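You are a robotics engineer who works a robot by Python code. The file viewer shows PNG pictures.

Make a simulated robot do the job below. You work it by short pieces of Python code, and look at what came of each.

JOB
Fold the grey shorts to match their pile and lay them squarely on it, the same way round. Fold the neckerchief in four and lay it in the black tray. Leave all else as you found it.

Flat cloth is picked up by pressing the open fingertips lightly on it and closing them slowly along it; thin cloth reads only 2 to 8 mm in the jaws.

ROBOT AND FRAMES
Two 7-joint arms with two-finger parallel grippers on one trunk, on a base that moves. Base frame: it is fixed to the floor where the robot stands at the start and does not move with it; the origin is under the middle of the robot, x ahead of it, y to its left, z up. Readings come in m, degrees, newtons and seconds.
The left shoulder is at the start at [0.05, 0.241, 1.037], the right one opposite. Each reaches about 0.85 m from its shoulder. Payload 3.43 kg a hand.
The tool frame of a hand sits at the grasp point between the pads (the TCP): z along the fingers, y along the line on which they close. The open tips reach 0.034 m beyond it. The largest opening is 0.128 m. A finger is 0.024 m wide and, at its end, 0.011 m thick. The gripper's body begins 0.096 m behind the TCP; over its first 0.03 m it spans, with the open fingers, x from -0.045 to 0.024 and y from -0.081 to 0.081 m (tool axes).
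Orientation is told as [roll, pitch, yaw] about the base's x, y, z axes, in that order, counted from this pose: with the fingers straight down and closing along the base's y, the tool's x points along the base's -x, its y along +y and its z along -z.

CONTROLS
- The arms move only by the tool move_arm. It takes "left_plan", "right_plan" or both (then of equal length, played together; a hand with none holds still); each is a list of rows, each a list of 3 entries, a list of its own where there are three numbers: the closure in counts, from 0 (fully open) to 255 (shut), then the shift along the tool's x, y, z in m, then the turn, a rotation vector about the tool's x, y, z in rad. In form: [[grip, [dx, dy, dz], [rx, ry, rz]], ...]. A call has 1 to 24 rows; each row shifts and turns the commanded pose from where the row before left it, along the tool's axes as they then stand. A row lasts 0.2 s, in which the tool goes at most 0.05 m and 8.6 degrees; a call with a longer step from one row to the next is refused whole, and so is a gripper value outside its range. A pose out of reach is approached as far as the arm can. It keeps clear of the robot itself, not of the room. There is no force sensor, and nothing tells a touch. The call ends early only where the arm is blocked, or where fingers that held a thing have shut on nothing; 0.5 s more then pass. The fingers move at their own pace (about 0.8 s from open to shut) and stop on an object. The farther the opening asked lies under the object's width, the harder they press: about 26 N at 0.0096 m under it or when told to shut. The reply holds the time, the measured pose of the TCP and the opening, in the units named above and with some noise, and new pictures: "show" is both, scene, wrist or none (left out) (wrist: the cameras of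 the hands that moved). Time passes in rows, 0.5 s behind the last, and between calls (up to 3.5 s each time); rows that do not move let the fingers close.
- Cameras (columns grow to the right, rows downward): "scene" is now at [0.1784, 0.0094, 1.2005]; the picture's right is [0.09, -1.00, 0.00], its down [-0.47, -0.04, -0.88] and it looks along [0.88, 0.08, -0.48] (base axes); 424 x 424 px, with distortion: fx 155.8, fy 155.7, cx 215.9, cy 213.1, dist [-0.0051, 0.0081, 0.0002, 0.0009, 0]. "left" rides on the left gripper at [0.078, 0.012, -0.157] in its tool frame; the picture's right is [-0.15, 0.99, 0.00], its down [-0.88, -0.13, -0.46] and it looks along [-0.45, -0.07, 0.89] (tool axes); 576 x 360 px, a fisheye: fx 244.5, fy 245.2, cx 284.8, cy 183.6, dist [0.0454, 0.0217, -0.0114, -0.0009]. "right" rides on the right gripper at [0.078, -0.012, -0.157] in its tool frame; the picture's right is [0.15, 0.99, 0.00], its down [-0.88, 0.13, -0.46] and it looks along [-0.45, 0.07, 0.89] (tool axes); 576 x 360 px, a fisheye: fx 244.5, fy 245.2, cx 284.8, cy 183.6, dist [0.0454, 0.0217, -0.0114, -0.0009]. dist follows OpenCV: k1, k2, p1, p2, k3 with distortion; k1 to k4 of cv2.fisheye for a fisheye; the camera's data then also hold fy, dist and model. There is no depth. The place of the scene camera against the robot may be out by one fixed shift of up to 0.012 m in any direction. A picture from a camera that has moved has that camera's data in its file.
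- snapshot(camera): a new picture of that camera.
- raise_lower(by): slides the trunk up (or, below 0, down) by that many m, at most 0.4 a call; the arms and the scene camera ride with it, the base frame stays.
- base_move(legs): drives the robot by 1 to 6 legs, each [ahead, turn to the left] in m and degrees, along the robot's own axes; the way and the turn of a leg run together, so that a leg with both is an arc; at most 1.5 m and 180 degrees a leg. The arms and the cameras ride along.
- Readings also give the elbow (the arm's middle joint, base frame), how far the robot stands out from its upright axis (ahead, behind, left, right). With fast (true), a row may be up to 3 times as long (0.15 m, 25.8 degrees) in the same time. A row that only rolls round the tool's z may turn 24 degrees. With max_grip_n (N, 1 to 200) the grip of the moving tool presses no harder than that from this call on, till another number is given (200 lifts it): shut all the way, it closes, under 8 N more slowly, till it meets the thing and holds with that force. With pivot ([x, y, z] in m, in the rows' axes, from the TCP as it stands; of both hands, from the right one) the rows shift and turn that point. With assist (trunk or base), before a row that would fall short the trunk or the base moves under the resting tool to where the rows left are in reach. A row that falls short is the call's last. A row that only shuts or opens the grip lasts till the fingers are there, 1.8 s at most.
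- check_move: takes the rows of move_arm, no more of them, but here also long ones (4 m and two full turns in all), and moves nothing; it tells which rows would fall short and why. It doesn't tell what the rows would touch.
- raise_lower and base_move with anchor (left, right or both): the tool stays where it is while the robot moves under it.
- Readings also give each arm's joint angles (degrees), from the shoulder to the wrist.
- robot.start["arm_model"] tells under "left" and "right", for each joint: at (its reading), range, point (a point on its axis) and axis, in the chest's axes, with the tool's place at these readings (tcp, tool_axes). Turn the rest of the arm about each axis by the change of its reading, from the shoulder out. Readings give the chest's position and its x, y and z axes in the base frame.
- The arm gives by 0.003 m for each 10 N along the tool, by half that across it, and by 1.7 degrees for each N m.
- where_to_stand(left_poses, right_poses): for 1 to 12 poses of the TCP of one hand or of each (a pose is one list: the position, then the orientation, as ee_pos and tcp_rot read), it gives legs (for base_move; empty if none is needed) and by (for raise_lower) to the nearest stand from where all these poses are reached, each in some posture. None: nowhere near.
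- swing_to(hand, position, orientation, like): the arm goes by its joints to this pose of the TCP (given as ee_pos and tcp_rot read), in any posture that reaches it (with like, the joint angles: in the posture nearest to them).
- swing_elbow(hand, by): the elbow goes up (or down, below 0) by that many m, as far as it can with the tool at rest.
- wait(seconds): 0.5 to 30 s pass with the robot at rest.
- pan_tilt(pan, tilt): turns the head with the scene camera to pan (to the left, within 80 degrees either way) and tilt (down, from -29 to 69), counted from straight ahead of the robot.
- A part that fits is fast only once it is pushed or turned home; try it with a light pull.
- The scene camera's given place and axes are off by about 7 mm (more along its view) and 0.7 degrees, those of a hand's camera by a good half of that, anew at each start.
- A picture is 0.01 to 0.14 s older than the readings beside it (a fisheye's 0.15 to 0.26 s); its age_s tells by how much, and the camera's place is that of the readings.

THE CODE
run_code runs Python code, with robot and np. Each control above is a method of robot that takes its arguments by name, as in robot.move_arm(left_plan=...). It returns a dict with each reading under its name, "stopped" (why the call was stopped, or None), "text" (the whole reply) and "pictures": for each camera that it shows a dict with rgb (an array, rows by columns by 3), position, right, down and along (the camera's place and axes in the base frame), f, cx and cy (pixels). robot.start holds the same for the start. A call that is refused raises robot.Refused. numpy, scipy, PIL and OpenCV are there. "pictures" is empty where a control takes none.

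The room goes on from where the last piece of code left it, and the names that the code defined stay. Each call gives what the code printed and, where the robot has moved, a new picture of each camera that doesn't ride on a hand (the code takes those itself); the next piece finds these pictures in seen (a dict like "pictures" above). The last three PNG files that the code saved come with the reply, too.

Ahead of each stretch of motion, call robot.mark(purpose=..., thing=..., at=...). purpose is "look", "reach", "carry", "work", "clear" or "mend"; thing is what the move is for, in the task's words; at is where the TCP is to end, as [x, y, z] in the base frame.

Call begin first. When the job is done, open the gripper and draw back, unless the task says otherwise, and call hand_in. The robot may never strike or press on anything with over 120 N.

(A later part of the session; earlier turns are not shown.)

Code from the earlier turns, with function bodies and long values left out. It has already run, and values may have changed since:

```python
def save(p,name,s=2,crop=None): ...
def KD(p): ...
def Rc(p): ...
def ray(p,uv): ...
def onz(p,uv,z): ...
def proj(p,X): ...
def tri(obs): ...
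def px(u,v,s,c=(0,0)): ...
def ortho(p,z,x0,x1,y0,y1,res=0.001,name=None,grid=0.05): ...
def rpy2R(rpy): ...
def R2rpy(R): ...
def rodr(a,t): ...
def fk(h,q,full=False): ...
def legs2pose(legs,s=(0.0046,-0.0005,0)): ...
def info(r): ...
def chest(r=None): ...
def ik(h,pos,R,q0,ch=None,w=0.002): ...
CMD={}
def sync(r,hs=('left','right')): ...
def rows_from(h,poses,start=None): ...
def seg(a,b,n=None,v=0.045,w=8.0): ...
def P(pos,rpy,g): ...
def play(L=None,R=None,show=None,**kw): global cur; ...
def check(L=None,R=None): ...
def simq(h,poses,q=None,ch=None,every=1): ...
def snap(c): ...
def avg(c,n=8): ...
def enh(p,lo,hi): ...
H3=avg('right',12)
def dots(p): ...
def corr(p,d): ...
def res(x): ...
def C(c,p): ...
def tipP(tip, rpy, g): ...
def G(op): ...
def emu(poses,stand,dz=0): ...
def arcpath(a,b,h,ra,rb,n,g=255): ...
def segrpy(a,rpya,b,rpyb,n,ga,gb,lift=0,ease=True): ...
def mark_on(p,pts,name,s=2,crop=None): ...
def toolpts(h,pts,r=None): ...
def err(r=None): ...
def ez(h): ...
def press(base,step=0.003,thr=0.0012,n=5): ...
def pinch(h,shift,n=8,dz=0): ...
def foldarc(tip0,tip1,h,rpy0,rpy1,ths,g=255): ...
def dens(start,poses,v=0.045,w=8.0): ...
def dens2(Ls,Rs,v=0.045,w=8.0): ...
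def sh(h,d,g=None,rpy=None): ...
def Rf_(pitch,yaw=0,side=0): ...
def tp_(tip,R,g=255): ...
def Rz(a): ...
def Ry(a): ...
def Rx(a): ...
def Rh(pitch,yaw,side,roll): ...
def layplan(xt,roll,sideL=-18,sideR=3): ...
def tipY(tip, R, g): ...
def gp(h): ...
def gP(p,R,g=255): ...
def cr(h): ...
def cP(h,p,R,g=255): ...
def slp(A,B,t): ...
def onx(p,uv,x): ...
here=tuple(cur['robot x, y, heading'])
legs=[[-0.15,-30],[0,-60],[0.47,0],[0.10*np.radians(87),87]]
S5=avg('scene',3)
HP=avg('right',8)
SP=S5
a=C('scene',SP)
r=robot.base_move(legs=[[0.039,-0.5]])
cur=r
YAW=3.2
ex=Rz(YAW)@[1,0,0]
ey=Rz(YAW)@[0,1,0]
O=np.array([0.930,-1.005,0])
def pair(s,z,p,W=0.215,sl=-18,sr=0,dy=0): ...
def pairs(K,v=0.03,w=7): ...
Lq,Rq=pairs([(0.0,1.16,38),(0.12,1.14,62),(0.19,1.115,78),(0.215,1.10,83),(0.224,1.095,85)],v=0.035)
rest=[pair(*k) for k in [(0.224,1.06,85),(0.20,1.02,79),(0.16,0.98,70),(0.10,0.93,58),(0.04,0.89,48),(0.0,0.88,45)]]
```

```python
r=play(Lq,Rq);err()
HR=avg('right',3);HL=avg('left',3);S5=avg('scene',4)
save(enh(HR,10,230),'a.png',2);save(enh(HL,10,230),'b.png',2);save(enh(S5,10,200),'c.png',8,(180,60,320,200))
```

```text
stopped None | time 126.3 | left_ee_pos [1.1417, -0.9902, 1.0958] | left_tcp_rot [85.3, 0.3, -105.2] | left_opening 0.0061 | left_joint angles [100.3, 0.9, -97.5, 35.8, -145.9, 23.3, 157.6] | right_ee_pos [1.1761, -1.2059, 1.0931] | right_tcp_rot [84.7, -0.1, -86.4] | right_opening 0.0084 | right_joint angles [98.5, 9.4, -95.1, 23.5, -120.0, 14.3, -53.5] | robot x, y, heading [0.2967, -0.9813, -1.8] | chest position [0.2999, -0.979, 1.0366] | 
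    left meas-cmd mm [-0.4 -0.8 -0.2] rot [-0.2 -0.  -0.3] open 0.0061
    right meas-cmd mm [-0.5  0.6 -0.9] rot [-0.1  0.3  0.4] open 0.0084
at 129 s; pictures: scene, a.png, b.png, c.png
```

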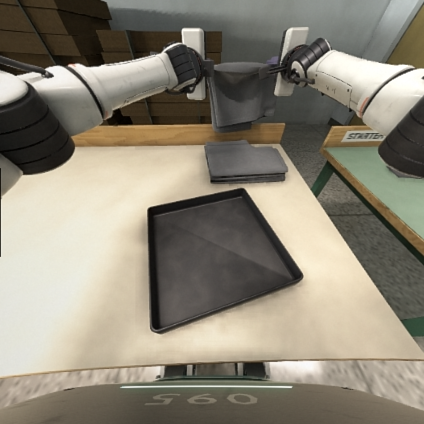

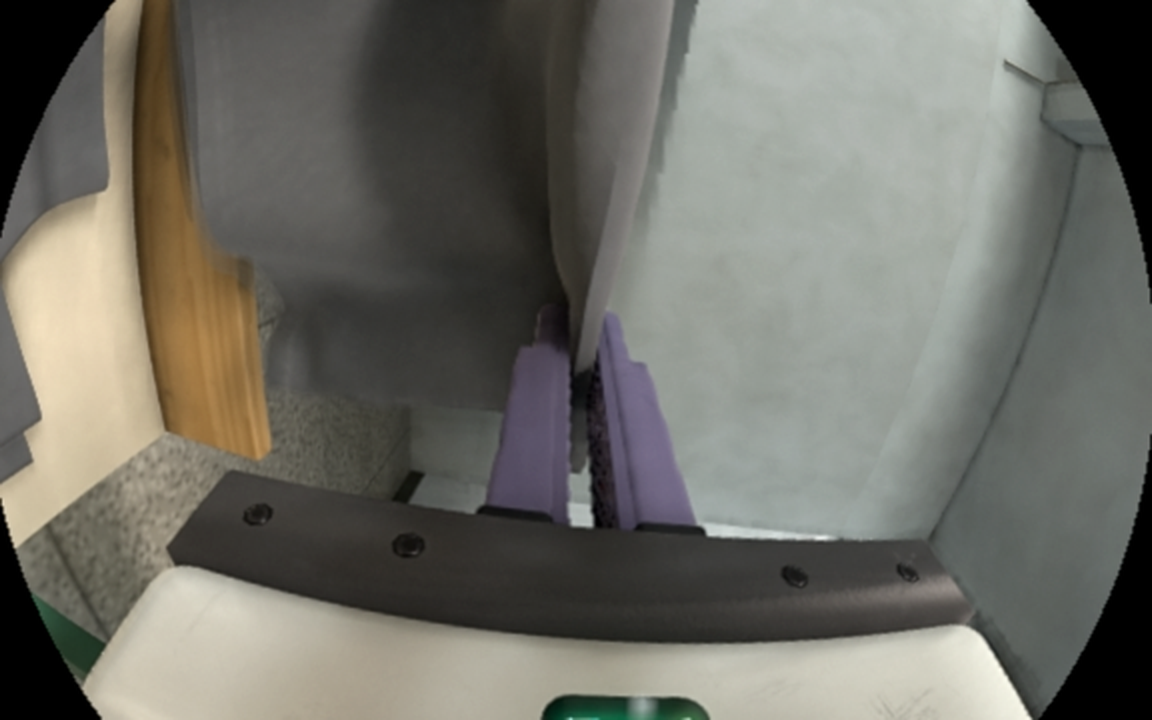

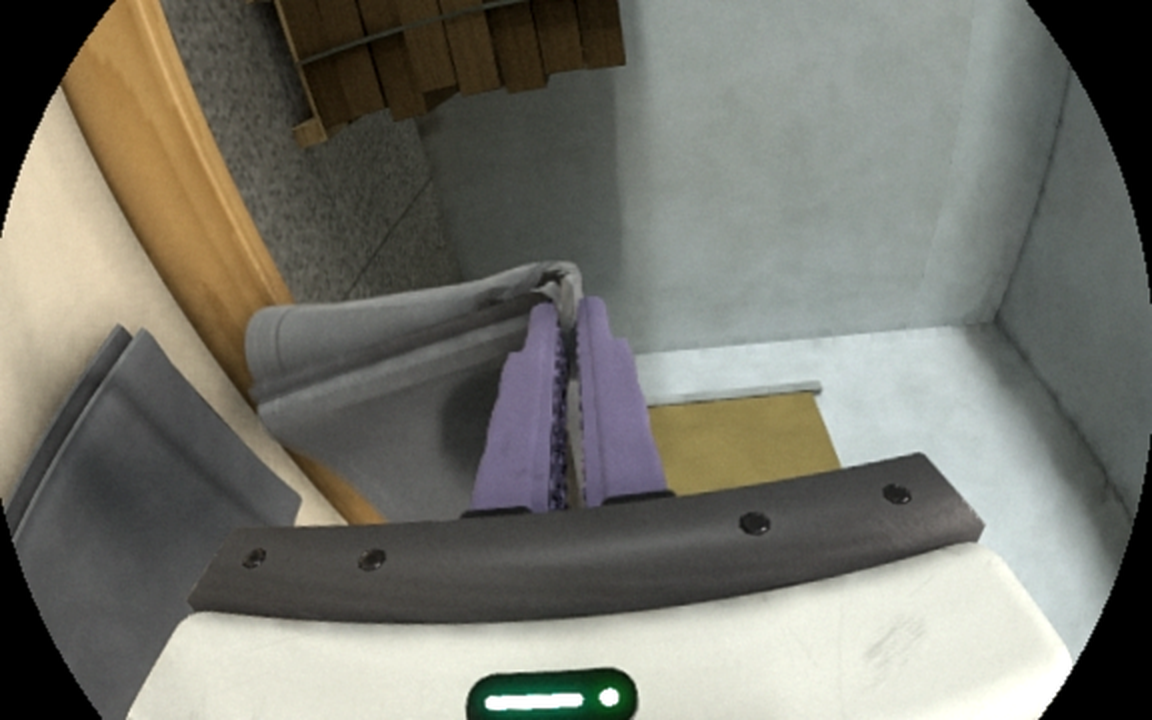

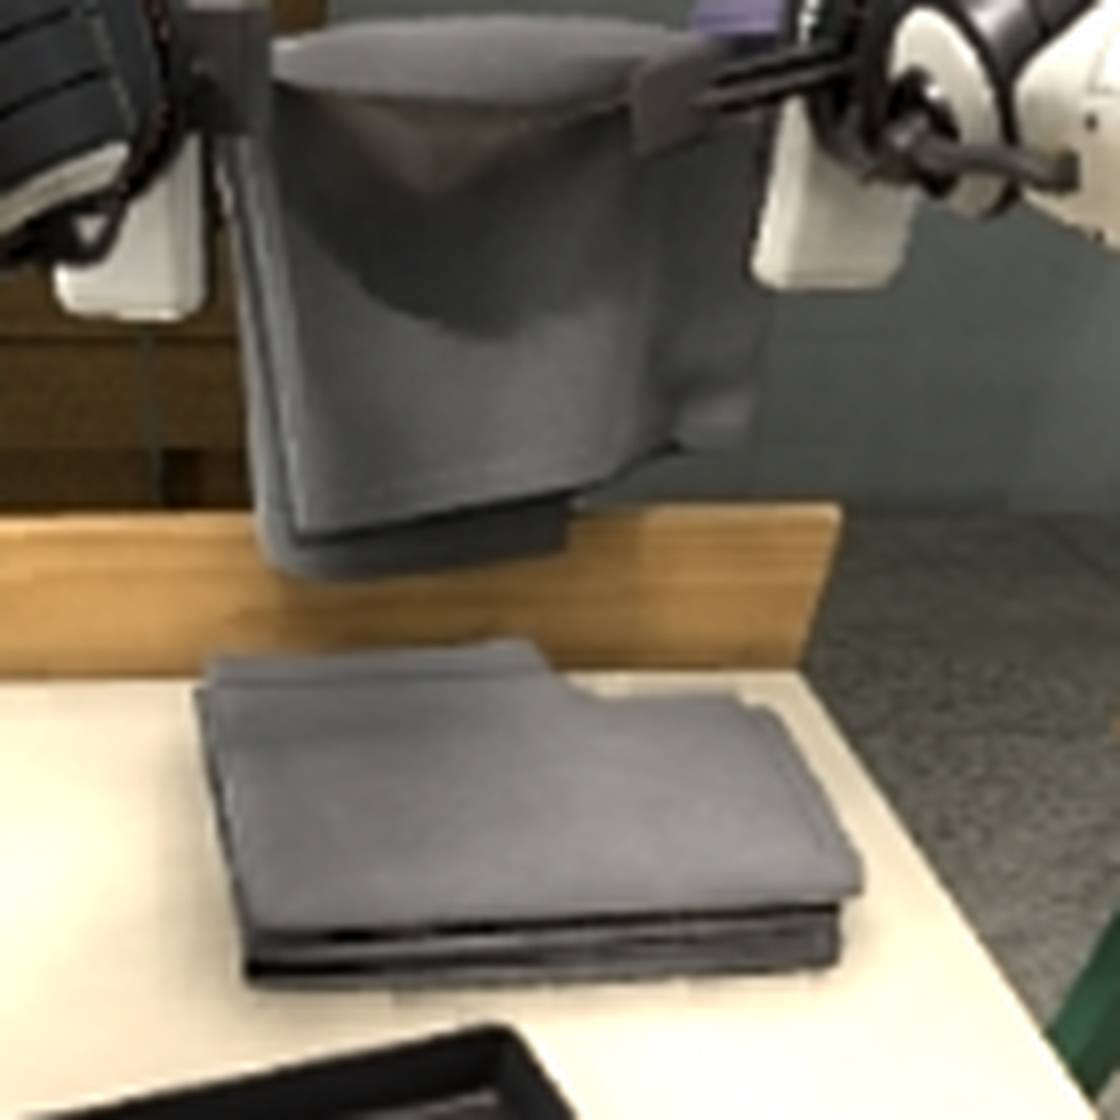

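```python
HR=snap('right');HL=snap('left');S5=avg('scene',2)
a=C('scene',S5)
print('waist left',tri([(a,px(275,565,8,(180,60))),(HL,px(250,328,2))]))
print('hem left',tri([(a,px(300,532,8,(180,60))),(HL,px(261,407,2))]))
print('hem right',tri([(a,px(742,445,8,(180,60))),(HR,px(268,390,2))]))
print('pile waist left',tri([(a,px(213,657,8,(180,60))),(HL,px(143,328,2))]))
print('pile near corners',onz(a,[px(245,930,8,(180,60)),px(860,892,8,(180,60))],0.842).round(3))
save(enh(HR,10,200),'a.png',2);save(enh(HL,10,200),'b.png',4,(60,110,310,270))
```

```text
waist left (array([ 1.2242, -1.0064,  0.8797]), [0.0018, 0.0018])
hem left (array([ 1.1632, -1.0186,  0.9187]), [0.0009, 0.0009])
hem right (array([ 1.1965, -1.2542,  0.9469]), [0.0026, 0.0026])
pile waist left (array([ 1.1815, -0.9671,  0.846 ]), [0.0042, 0.0042])
pile near corners [[ 0.926 -0.985  0.842]
 [ 0.943 -1.262  0.842]]
at 131 s; pictures: a.png, b.png
```

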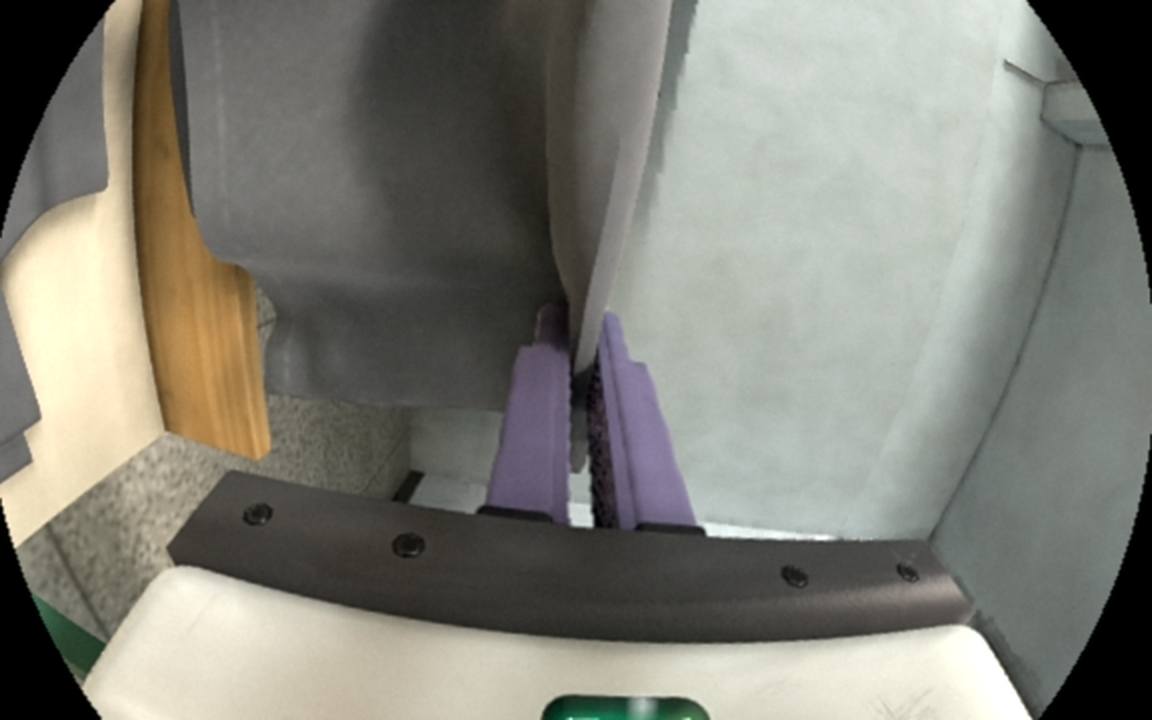

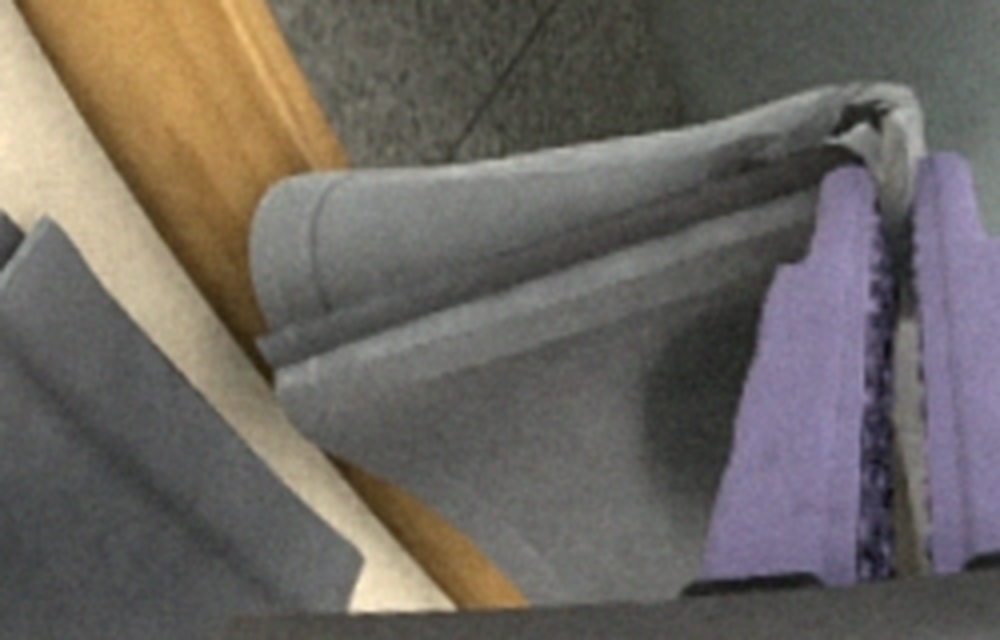

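```python
K=[(0.224,1.076,85,.215,-18,0,.008),(0.221,1.058,84,.215,-18,0,.013),(0.207,1.04,81,.215,-18,0,.013),(0.191,1.022,78,.215,-18,0,.012),(0.166,1.004,73,.215,-18,0,.011),(0.136,0.978,67,.215,-18,0,.010),(0.105,0.951,60,.215,-18,0,.009)]
Lq,Rq=pairs(K,v=0.022)
c=check(Lq,Rq)
if 'every row' in c['text']:
    robot.mark(purpose='carry',thing='grey shorts onto their pile',at=[0.95,-1.215,0.87])
    r=play(Lq,Rq);err()
    HR=avg('right',2);HL=avg('left',2);S5=avg('scene',3)
    save(enh(HR,10,230),'a.png',2);save(enh(HL,10,230),'b.png',2);save(enh(S5,10,200),'c.png',8,(180,80,320,200))
```

```text
every row is in reach
stopped None | time 133.4 | left_ee_pos [1.0236, -0.9875, 0.9574] | left_tcp_rot [61.6, -7.2, -103.8] | left_opening 0.0061 | left_joint angles [94.6, 18.2, -91.1, 76.7, -136.8, 50.6, 160.0] | right_ee_pos [1.0554, -1.204, 0.9456] | right_tcp_rot [60.3, 0.0, -86.8] | right_opening 0.008 | right_joint angles [97.0, 33.5, -96.9, 74.4, -129.9, 43.8, -33.8] | robot x, y, heading [0.2967, -0.9813, -1.8] | chest position [0.2998, -0.9791, 1.0371] | 
    left meas-cmd mm [-0.7 -0.5  0.7] rot [-0.1 -0.2 -0.3] open 0.0061
    right meas-cmd mm [-0.4  0.3  0.1] rot [ 0.  -0.3  0. ] open 0.008
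at 134 s; pictures: scene, a.png, b.png, c.png
```

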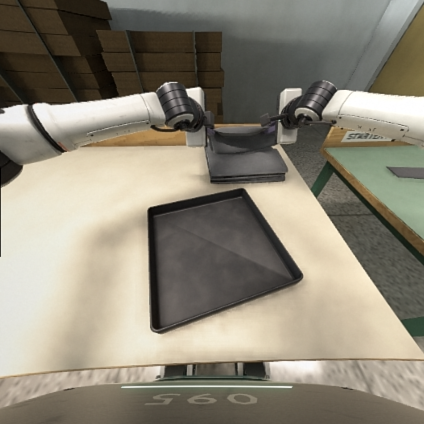

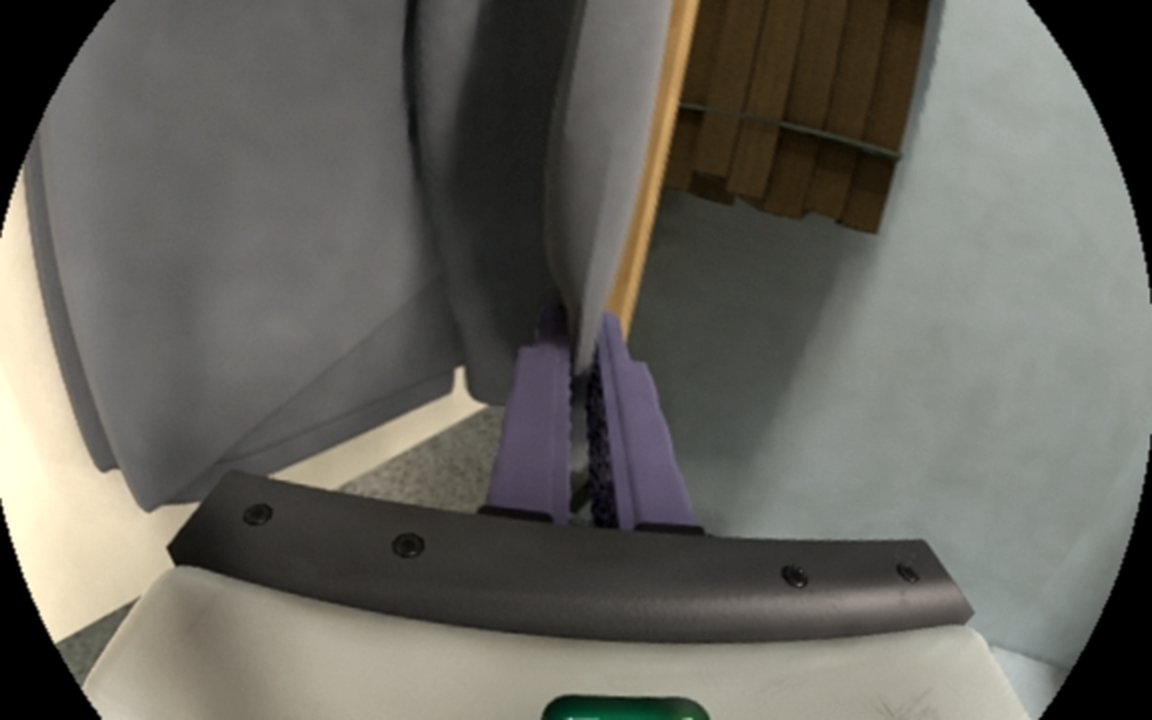

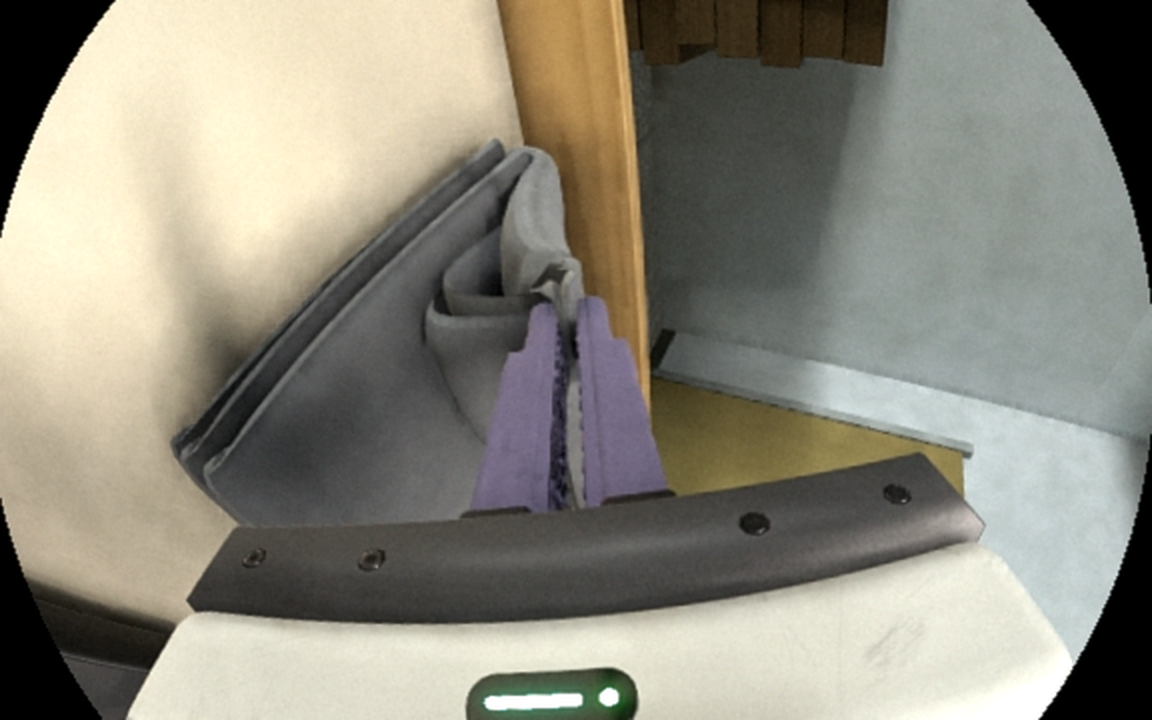

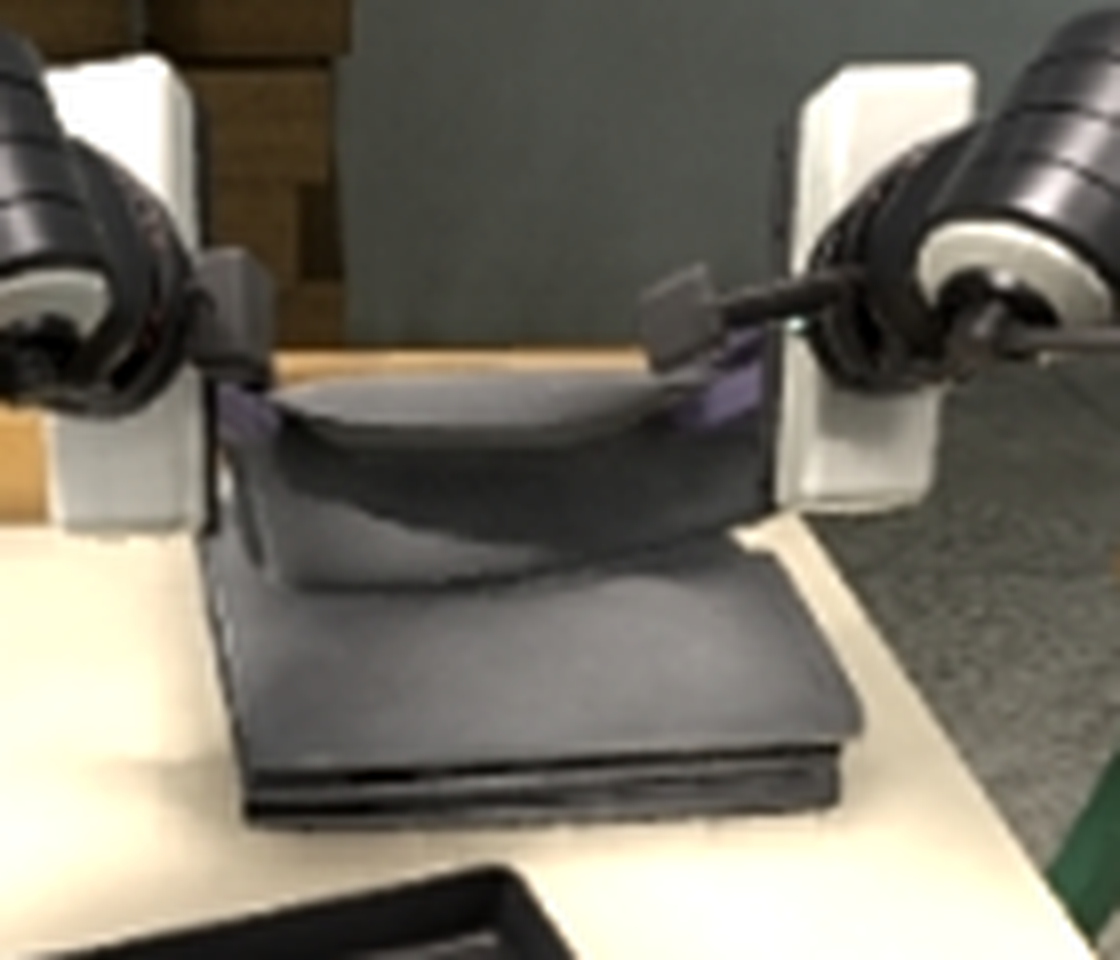

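```python
def pair2(s,z,p,dy,dsr,dzr):
    a=O+ex*s+ey*dy+[0,0,z]
    return cP('left',a,Rh(p,YAW,-18,268)),cP('right',a-ey*0.216+ex*dsr+[0,0,dzr],Rh(p,YAW,0,-90))
K=[(0.078,0.930,55,.008,0.002,0.003),(0.052,0.911,51,.007,0.004,0.007),(0.028,0.895,48,.006,0.006,0.011),(0.012,0.884,46,.006,0.007,0.014)]
Ls,Rs=zip(*[pair2(*k) for k in K]);Lq,Rq=dens2(list(Ls),list(Rs),v=0.02)
c=check(Lq,Rq)
if 'every row' in c['text']:
    r=play(Lq,Rq);err()
    HR=avg('right',2);HL=avg('left',2);S5=avg('scene',3)
    save(enh(HR,10,230),'a.png',2);save(enh(HL,10,230),'b.png',2);save(enh(S5,10,200),'c.png',8,(180,90,320,200))
```

```text
every row is in reach
stopped None | time 135.6 | left_ee_pos [0.9328, -0.9949, 0.8936] | left_tcp_rot [48.3, -11.1, -101.8] | left_opening 0.0053 | left_joint angles [90.7, 22.5, -89.2, 92.7, -130.9, 62.1, 165.8] | right_ee_pos [0.9687, -1.2117, 0.891] | right_tcp_rot [46.4, 0.2, -86.5] | right_opening 0.0084 | right_joint angles [98.9, 42.1, -99.9, 90.7, -120.2, 54.2, -34.3] | robot x, y, heading [0.2967, -0.9813, -1.8] | chest position [0.2998, -0.979, 1.0381] | 
    left meas-cmd mm [-0.4  0.2  1.7] rot [-0.3 -0.5 -0.4] open 0.0053
    right meas-cmd mm [0.1 1.5 0.6] rot [ 0.2 -0.4  0.3] open 0.0084
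at 136 s; pictures: scene, a.png, b.png, c.png
```

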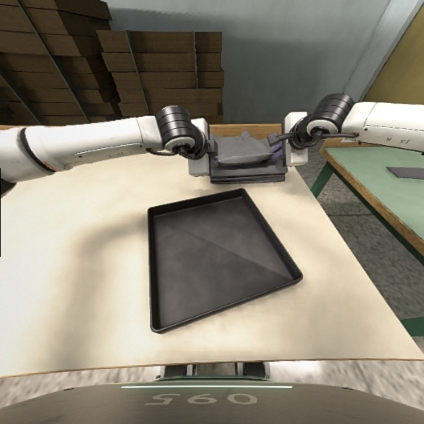

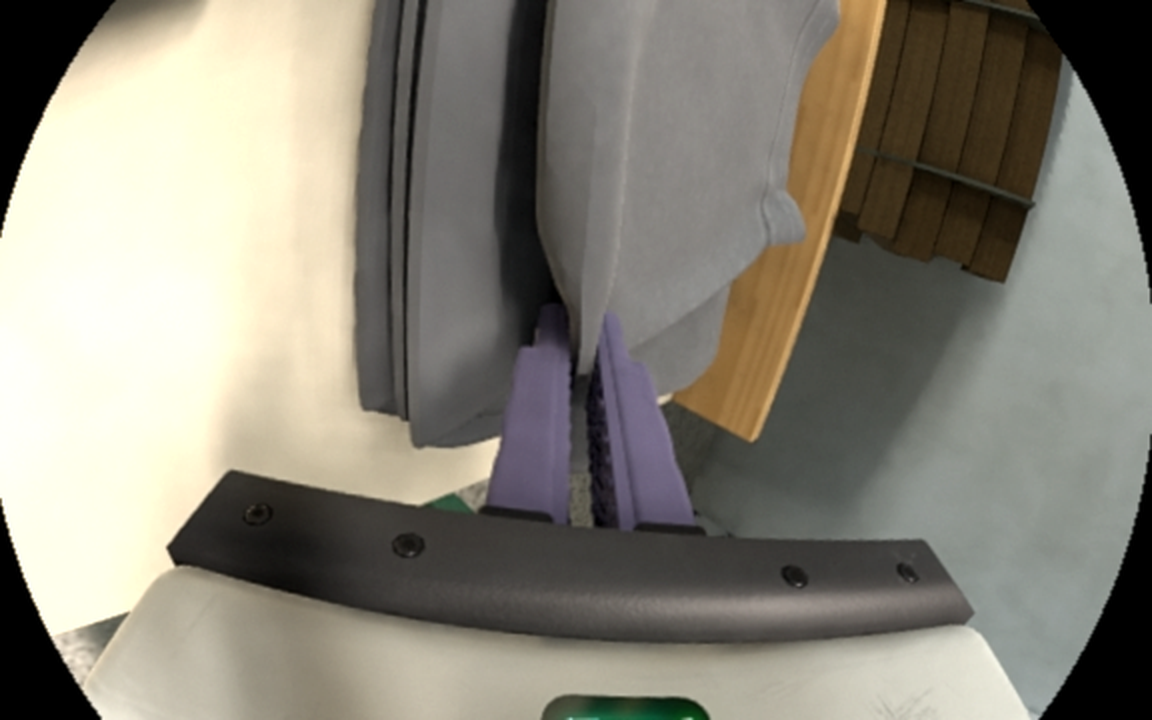

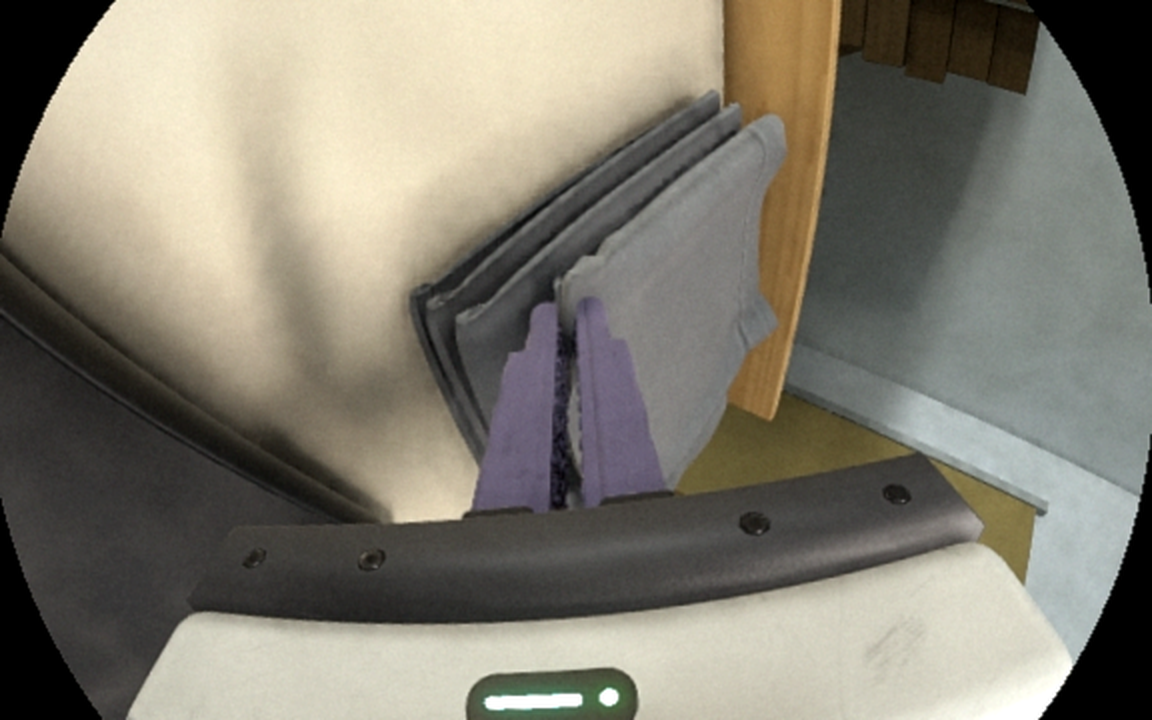

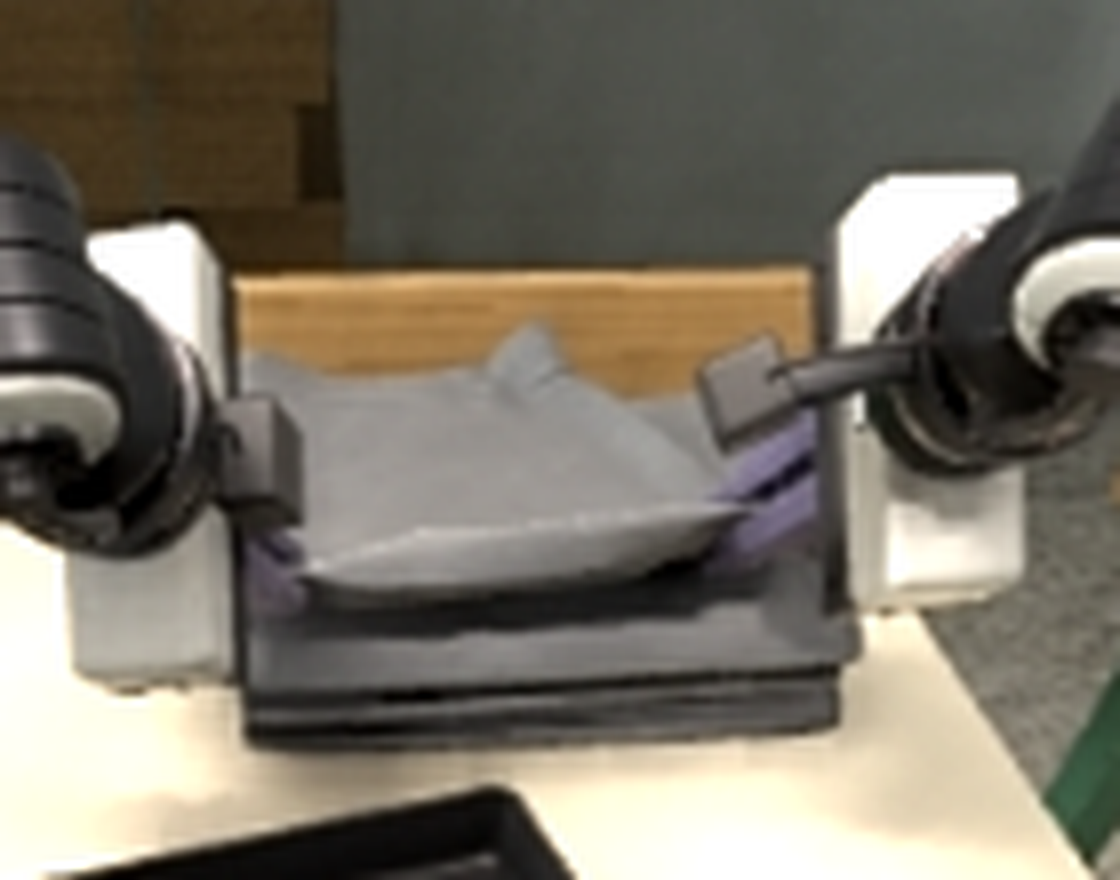

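```python
a=C('scene',S5)
print('waist R corner',tri([(HR,px(803,238,2)),(HL,px(776,324,2))]))
print('band line R',tri([(HR,px(768,245,2)),(HL,px(750,348,2))]))
print('crest mid',tri([(a,px(520,520,8,(180,90))),(HR,px(622,150,2))]))
ortho(enh(HL,30,200),0.856,0.88,1.26,-1.32,-0.92,0.0005,'a.png',0.05)
ortho(enh(HR,30,200),0.856,0.88,1.26,-1.32,-0.92,0.0005,'b.png',0.05)
```

```text
waist R corner (array([ 1.1947, -1.1583,  0.89  ]), [0.0037, 0.0037])
band line R (array([ 1.1629, -1.1685,  0.8783]), [0.0025, 0.0025])
crest mid (array([ 1.0397, -1.1285,  0.85  ]), [0.0096, 0.0096])
at 136 s; pictures: a.png, b.png
```

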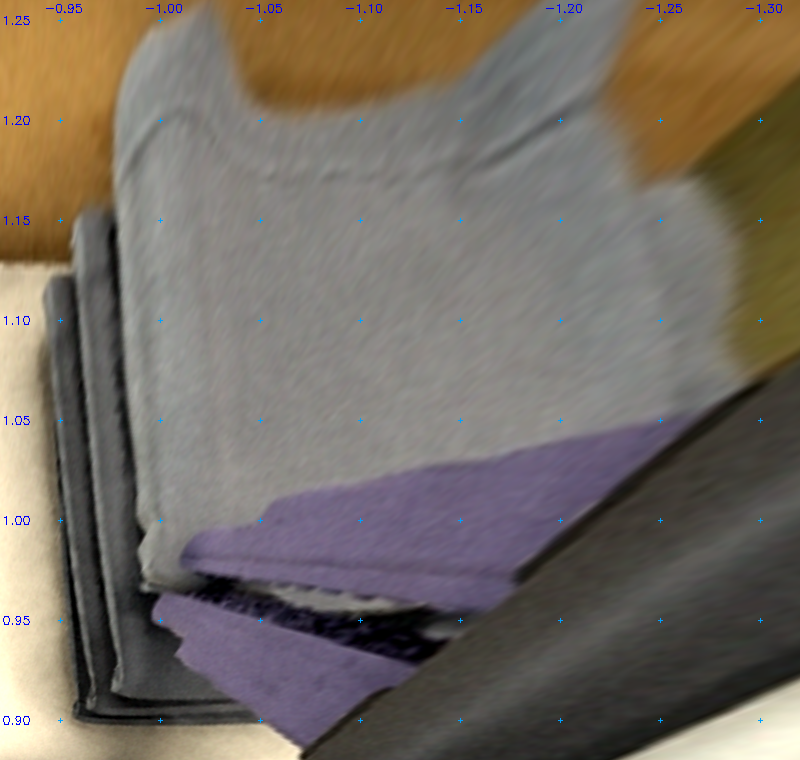

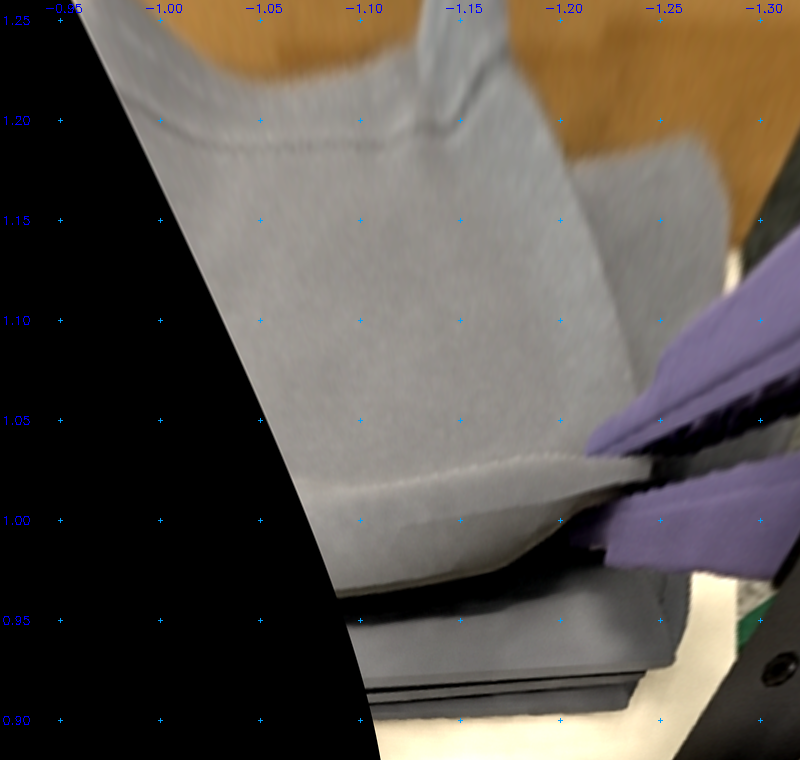

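```python
l1,r1=pair2(0.004,0.879,46,.006,0.005,0.016)
def rel(p,op0,steps):
    pos,R,g=p;up=R[:,1]*np.sign(R[2,1]);out=[]
    for op,back,dz in steps:
        out.append([pos+up*(op-op0)/2-ex*back+[0,0,dz],R,G(op)])
    return out
st=[(0.016,0,0),(0.024,0.001,0),(0.03,0.004,0),(0.032,0.016,0.0),(0.034,0.034,0.002),(0.036,0.055,0.008),(0.038,0.078,0.025),(0.04,0.095,0.055)]
Lq=[l1]+rel(l1,0.006,st);Rq=[r1]+rel(r1,0.008,st)
c=check(Lq,Rq)
if 'every row' in c['text']:
    r=play(Lq[:1],Rq[:1])
    robot.mark(purpose='clear',thing='grey shorts',at=[float(v) for v in Rq[-1][0]])
    r=play(Lq[1:],Rq[1:]);err()
    HR=avg('right',3);HL=avg('left',3);S5=avg('scene',4)
    save(enh(HR,10,230),'a.png',2);save(enh(HL,10,230),'b.png',2);save(enh(S5,10,200),'c.png',8,(180,90,320,200))
```

```text
every row is in reach
stopped None | time 136.3 | left_ee_pos [0.9253, -0.9953, 0.8899] | left_tcp_rot [48.5, -11.1, -101.8] | left_opening 0.0053 | left_joint angles [88.9, 23.0, -87.6, 94.6, -132.9, 63.7, 166.4] | right_ee_pos [0.959, -1.2122, 0.8887] | right_tcp_rot [46.5, 0.2, -86.5] | right_opening 0.0084 | right_joint angles [98.9, 43.5, -100.0, 93.5, -121.3, 54.8, -32.7] | robot x, y, heading [0.2967, -0.9813, -1.8] | chest position [0.2997, -0.9789, 1.0377] | 
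stopped None | time 138.4 | left_ee_pos [0.8421, -1.0003, 0.9546] | left_tcp_rot [47.8, -10.9, -101.4] | left_opening 0.0384 | left_joint angles [87.0, 22.7, -73.0, 110.4, -131.7, 85.2, 168.6] | right_ee_pos [0.8745, -1.2184, 0.9535] | right_tcp_rot [46.0, 0.0, -86.9] | right_opening 0.0384 | right_joint angles [107.9, 53.7, -96.7, 112.4, -116.0, 67.1, -29.6] | robot x, y, heading [0.2967, -0.9813, -1.8] | chest position [0.2999, -0.979, 1.0372] | 
    left meas-cmd mm [0.  0.5 0.3] rot [ 0.  -0.1 -0.1] open 0.0384
    right meas-cmd mm [-0.4  0.  -0.4] rot [ 0.   0.  -0.1] open 0.0384
at 138 s; pictures: scene, a.png, b.png, c.png
```

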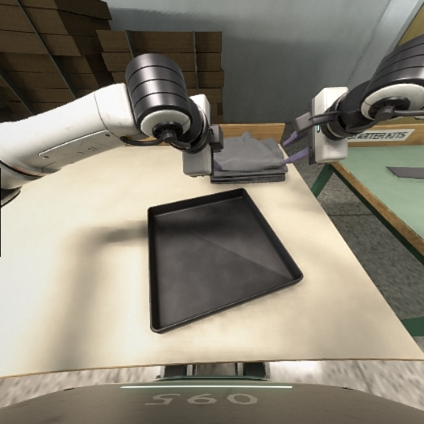

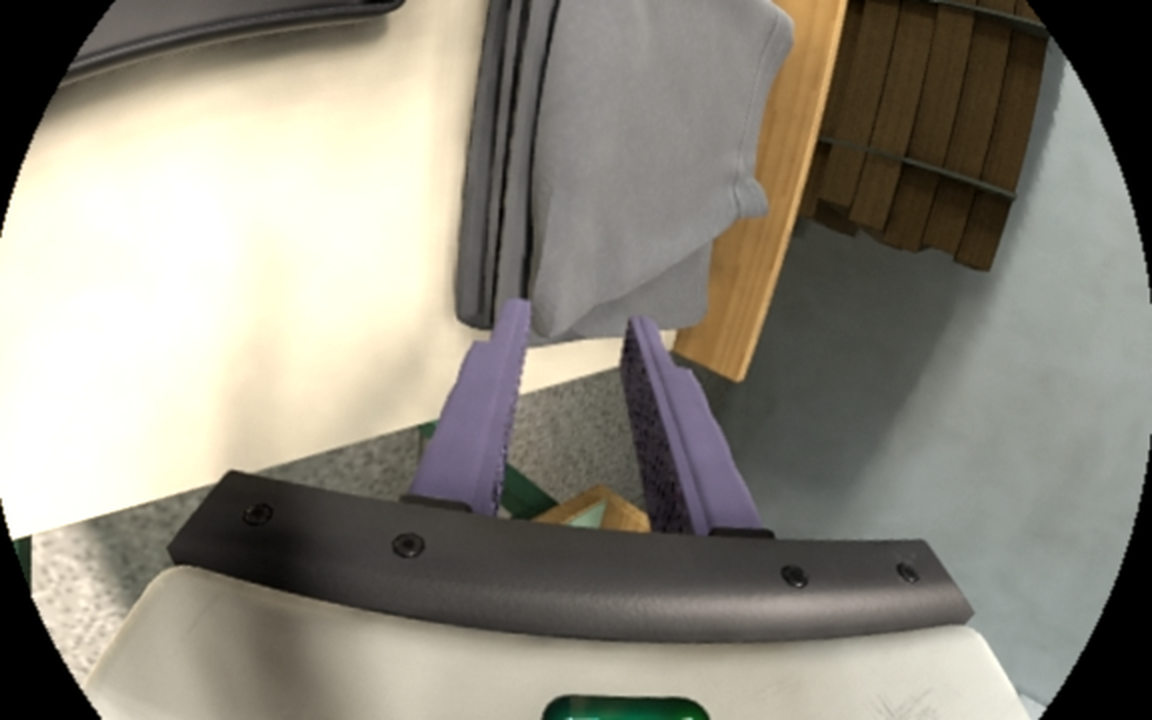

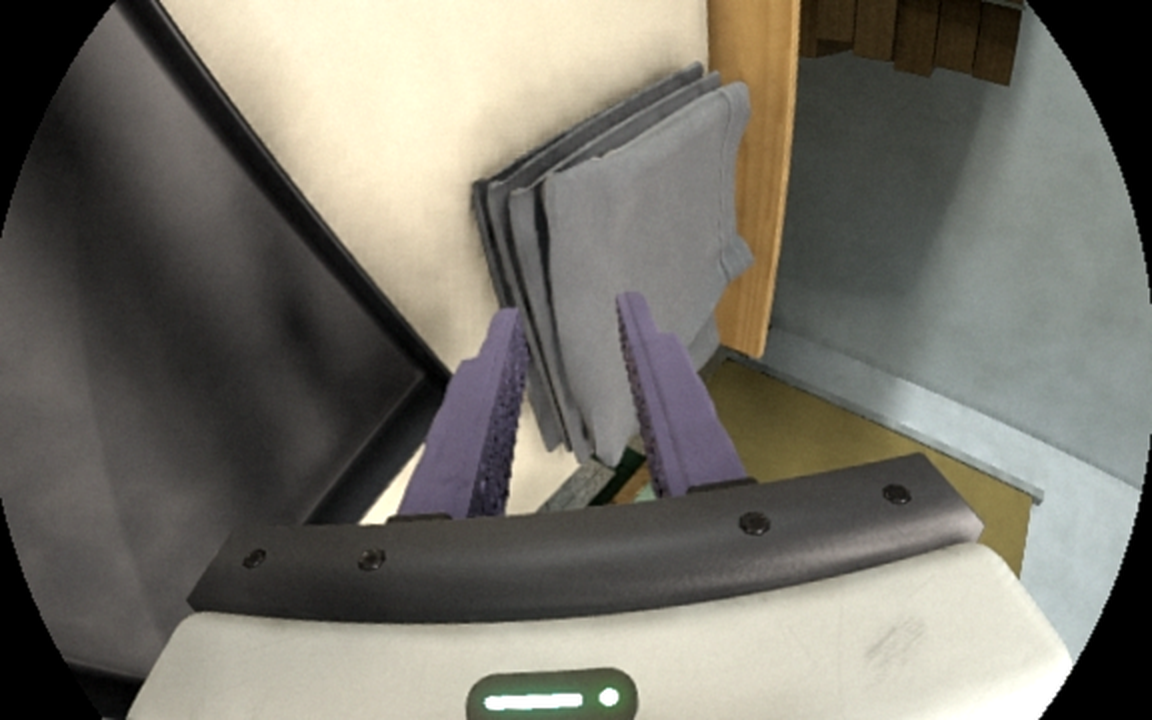

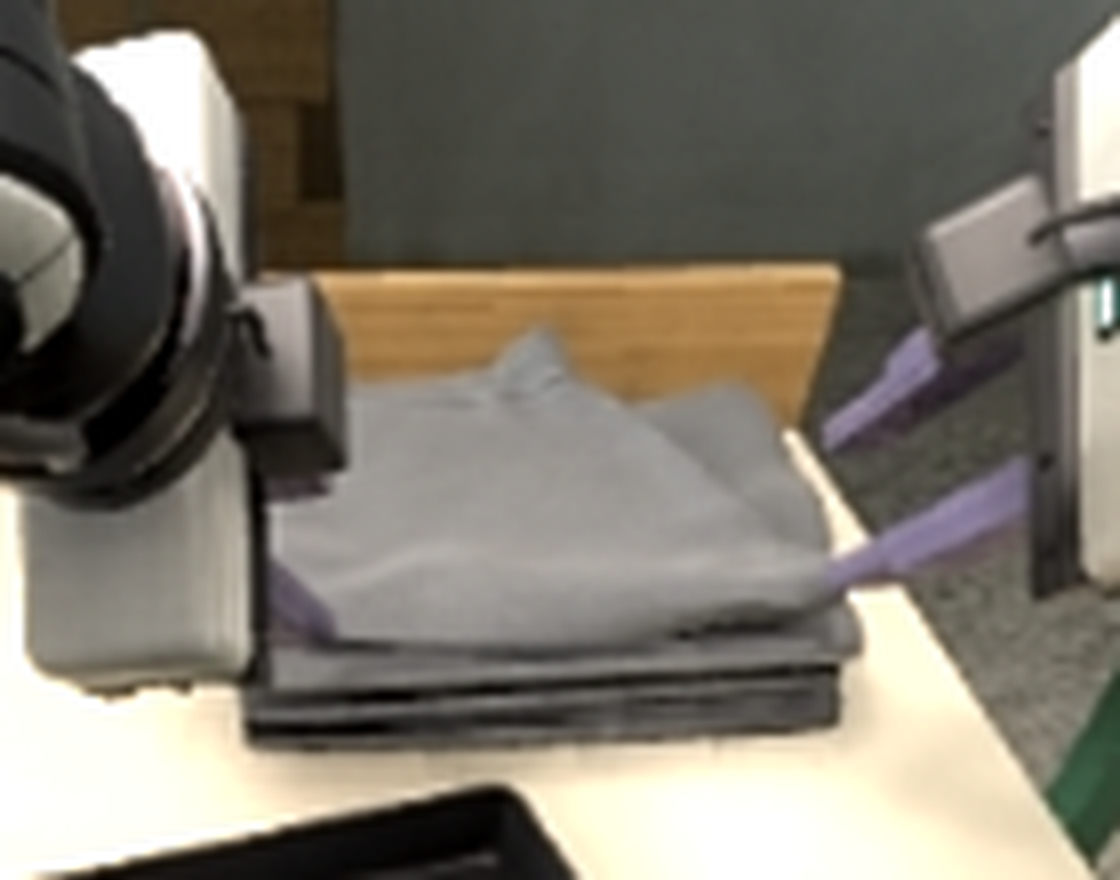

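```python
a=C('scene',S5)
print('waist R corner',tri([(HR,px(766,211,2)),(HL,px(752,262,2))]))
print('waist L loop',tri([(HR,px(793,38,2)),(HL,px(750,100,2))]))
print('crest R',tri([(HR,px(549,337,2)),(HL,px(610,466,2))]))
print('pile near R',tri([(HR,px(460,320,2)),(HL,px(549,449,2))]))
print('hem R',tri([(HR,px(705,320,2)),(a,px(755,392,8,(180,90)))]))
print('crest L on z .858',onz(HL,[px(548,175,2)],0.86).round(3),'pile L',onz(HL,[px(511,194,2),px(718,73,2)],0.843).round(3))
ortho(enh(HL,30,200),0.858,0.88,1.26,-1.32,-0.92,0.0005,'a.png',0.05)
ortho(enh(HR,30,200),0.858,0.88,1.26,-1.32,-0.92,0.0005,'b.png',0.05)
```

```text
waist R corner (array([ 1.1839, -1.1579,  0.8868]), [0.0031, 0.0031])
waist L loop (array([ 1.1977, -0.9932,  0.8686]), [0.0022, 0.0022])
crest R (array([ 0.9462, -1.2525,  0.8708]), [0.0042, 0.0042])
pile near R (array([ 0.9345, -1.2673,  0.7992]), [0.0032, 0.0032])
hem R (array([ 1.1587, -1.2693,  0.869 ]), [0.0026, 0.0026])
crest L on z .858 [[ 0.935 -0.978  0.86 ]] pile L [[ 0.92  -0.986  0.843]
 [ 1.178 -0.967  0.843]]
at 138 s; pictures: a.png, b.png
```

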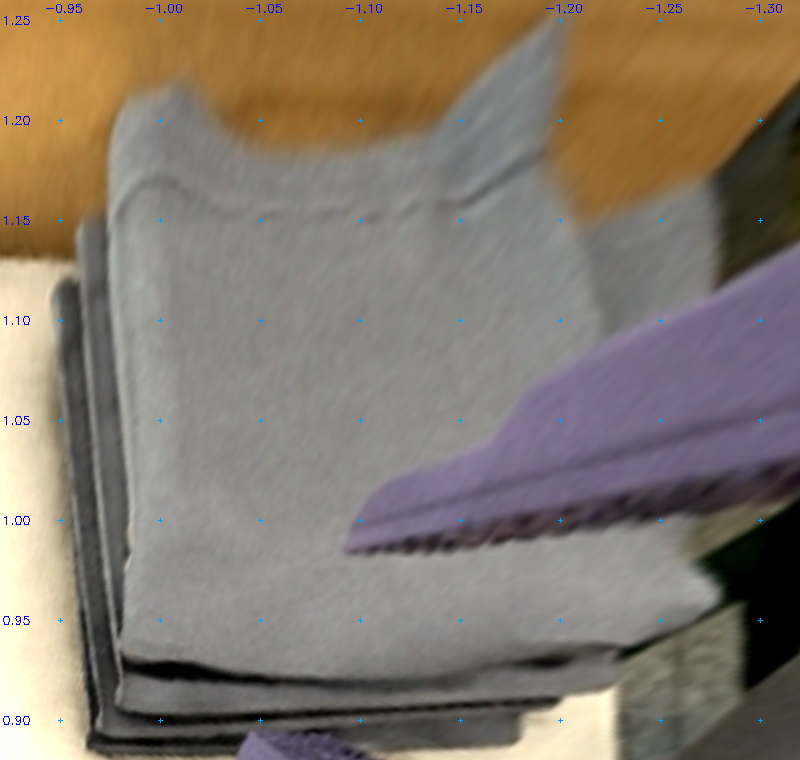

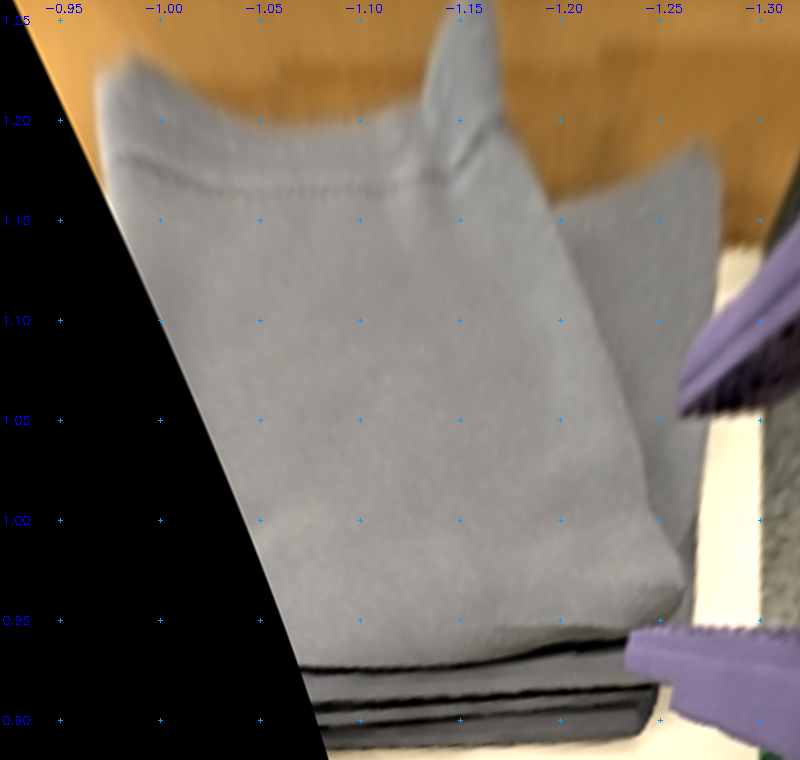

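```python
here=tuple(cur['robot x, y, heading'])
legs=[[-0.17,27],[0,64.8],[1.115,0],[0.06*np.radians(90),-90]]
print(legs2pose(legs,here))
robot.mark(purpose='reach',thing='neckerchief',at=[0.73,0.14,0.955])
r=robot.base_move(legs=[[float(a),float(b)] for a,b in legs]);cur=r;info(r);sync(r)
S7=avg('scene',4);save(S7,'a.png',2.5)
ortho(C('scene',S7),0.803,0.42,1.05,-0.15,0.5,0.0007,'b.png',0.05)
```

```text
[0.192 0.16  0.   ]
stopped None | time 152.1 | left_ee_pos [0.7811, 0.1455, 0.9544] | left_tcp_rot [47.9, -10.9, -101.1] | left_opening 0.0384 | left_joint angles [86.8, 22.7, -72.9, 110.5, -131.8, 85.2, 168.6] | right_ee_pos [0.8151, -0.0723, 0.9541] | right_tcp_rot [45.9, -0.1, -86.5] | right_opening 0.0384 | right_joint angles [107.8, 53.6, -96.4, 112.3, -116.0, 67.3, -29.7] | robot x, y, heading [0.2365, 0.1676, -1.6] | chest position [0.2389, 0.1635, 1.0373] |
at 152 s; pictures: scene, a.png, b.png
```

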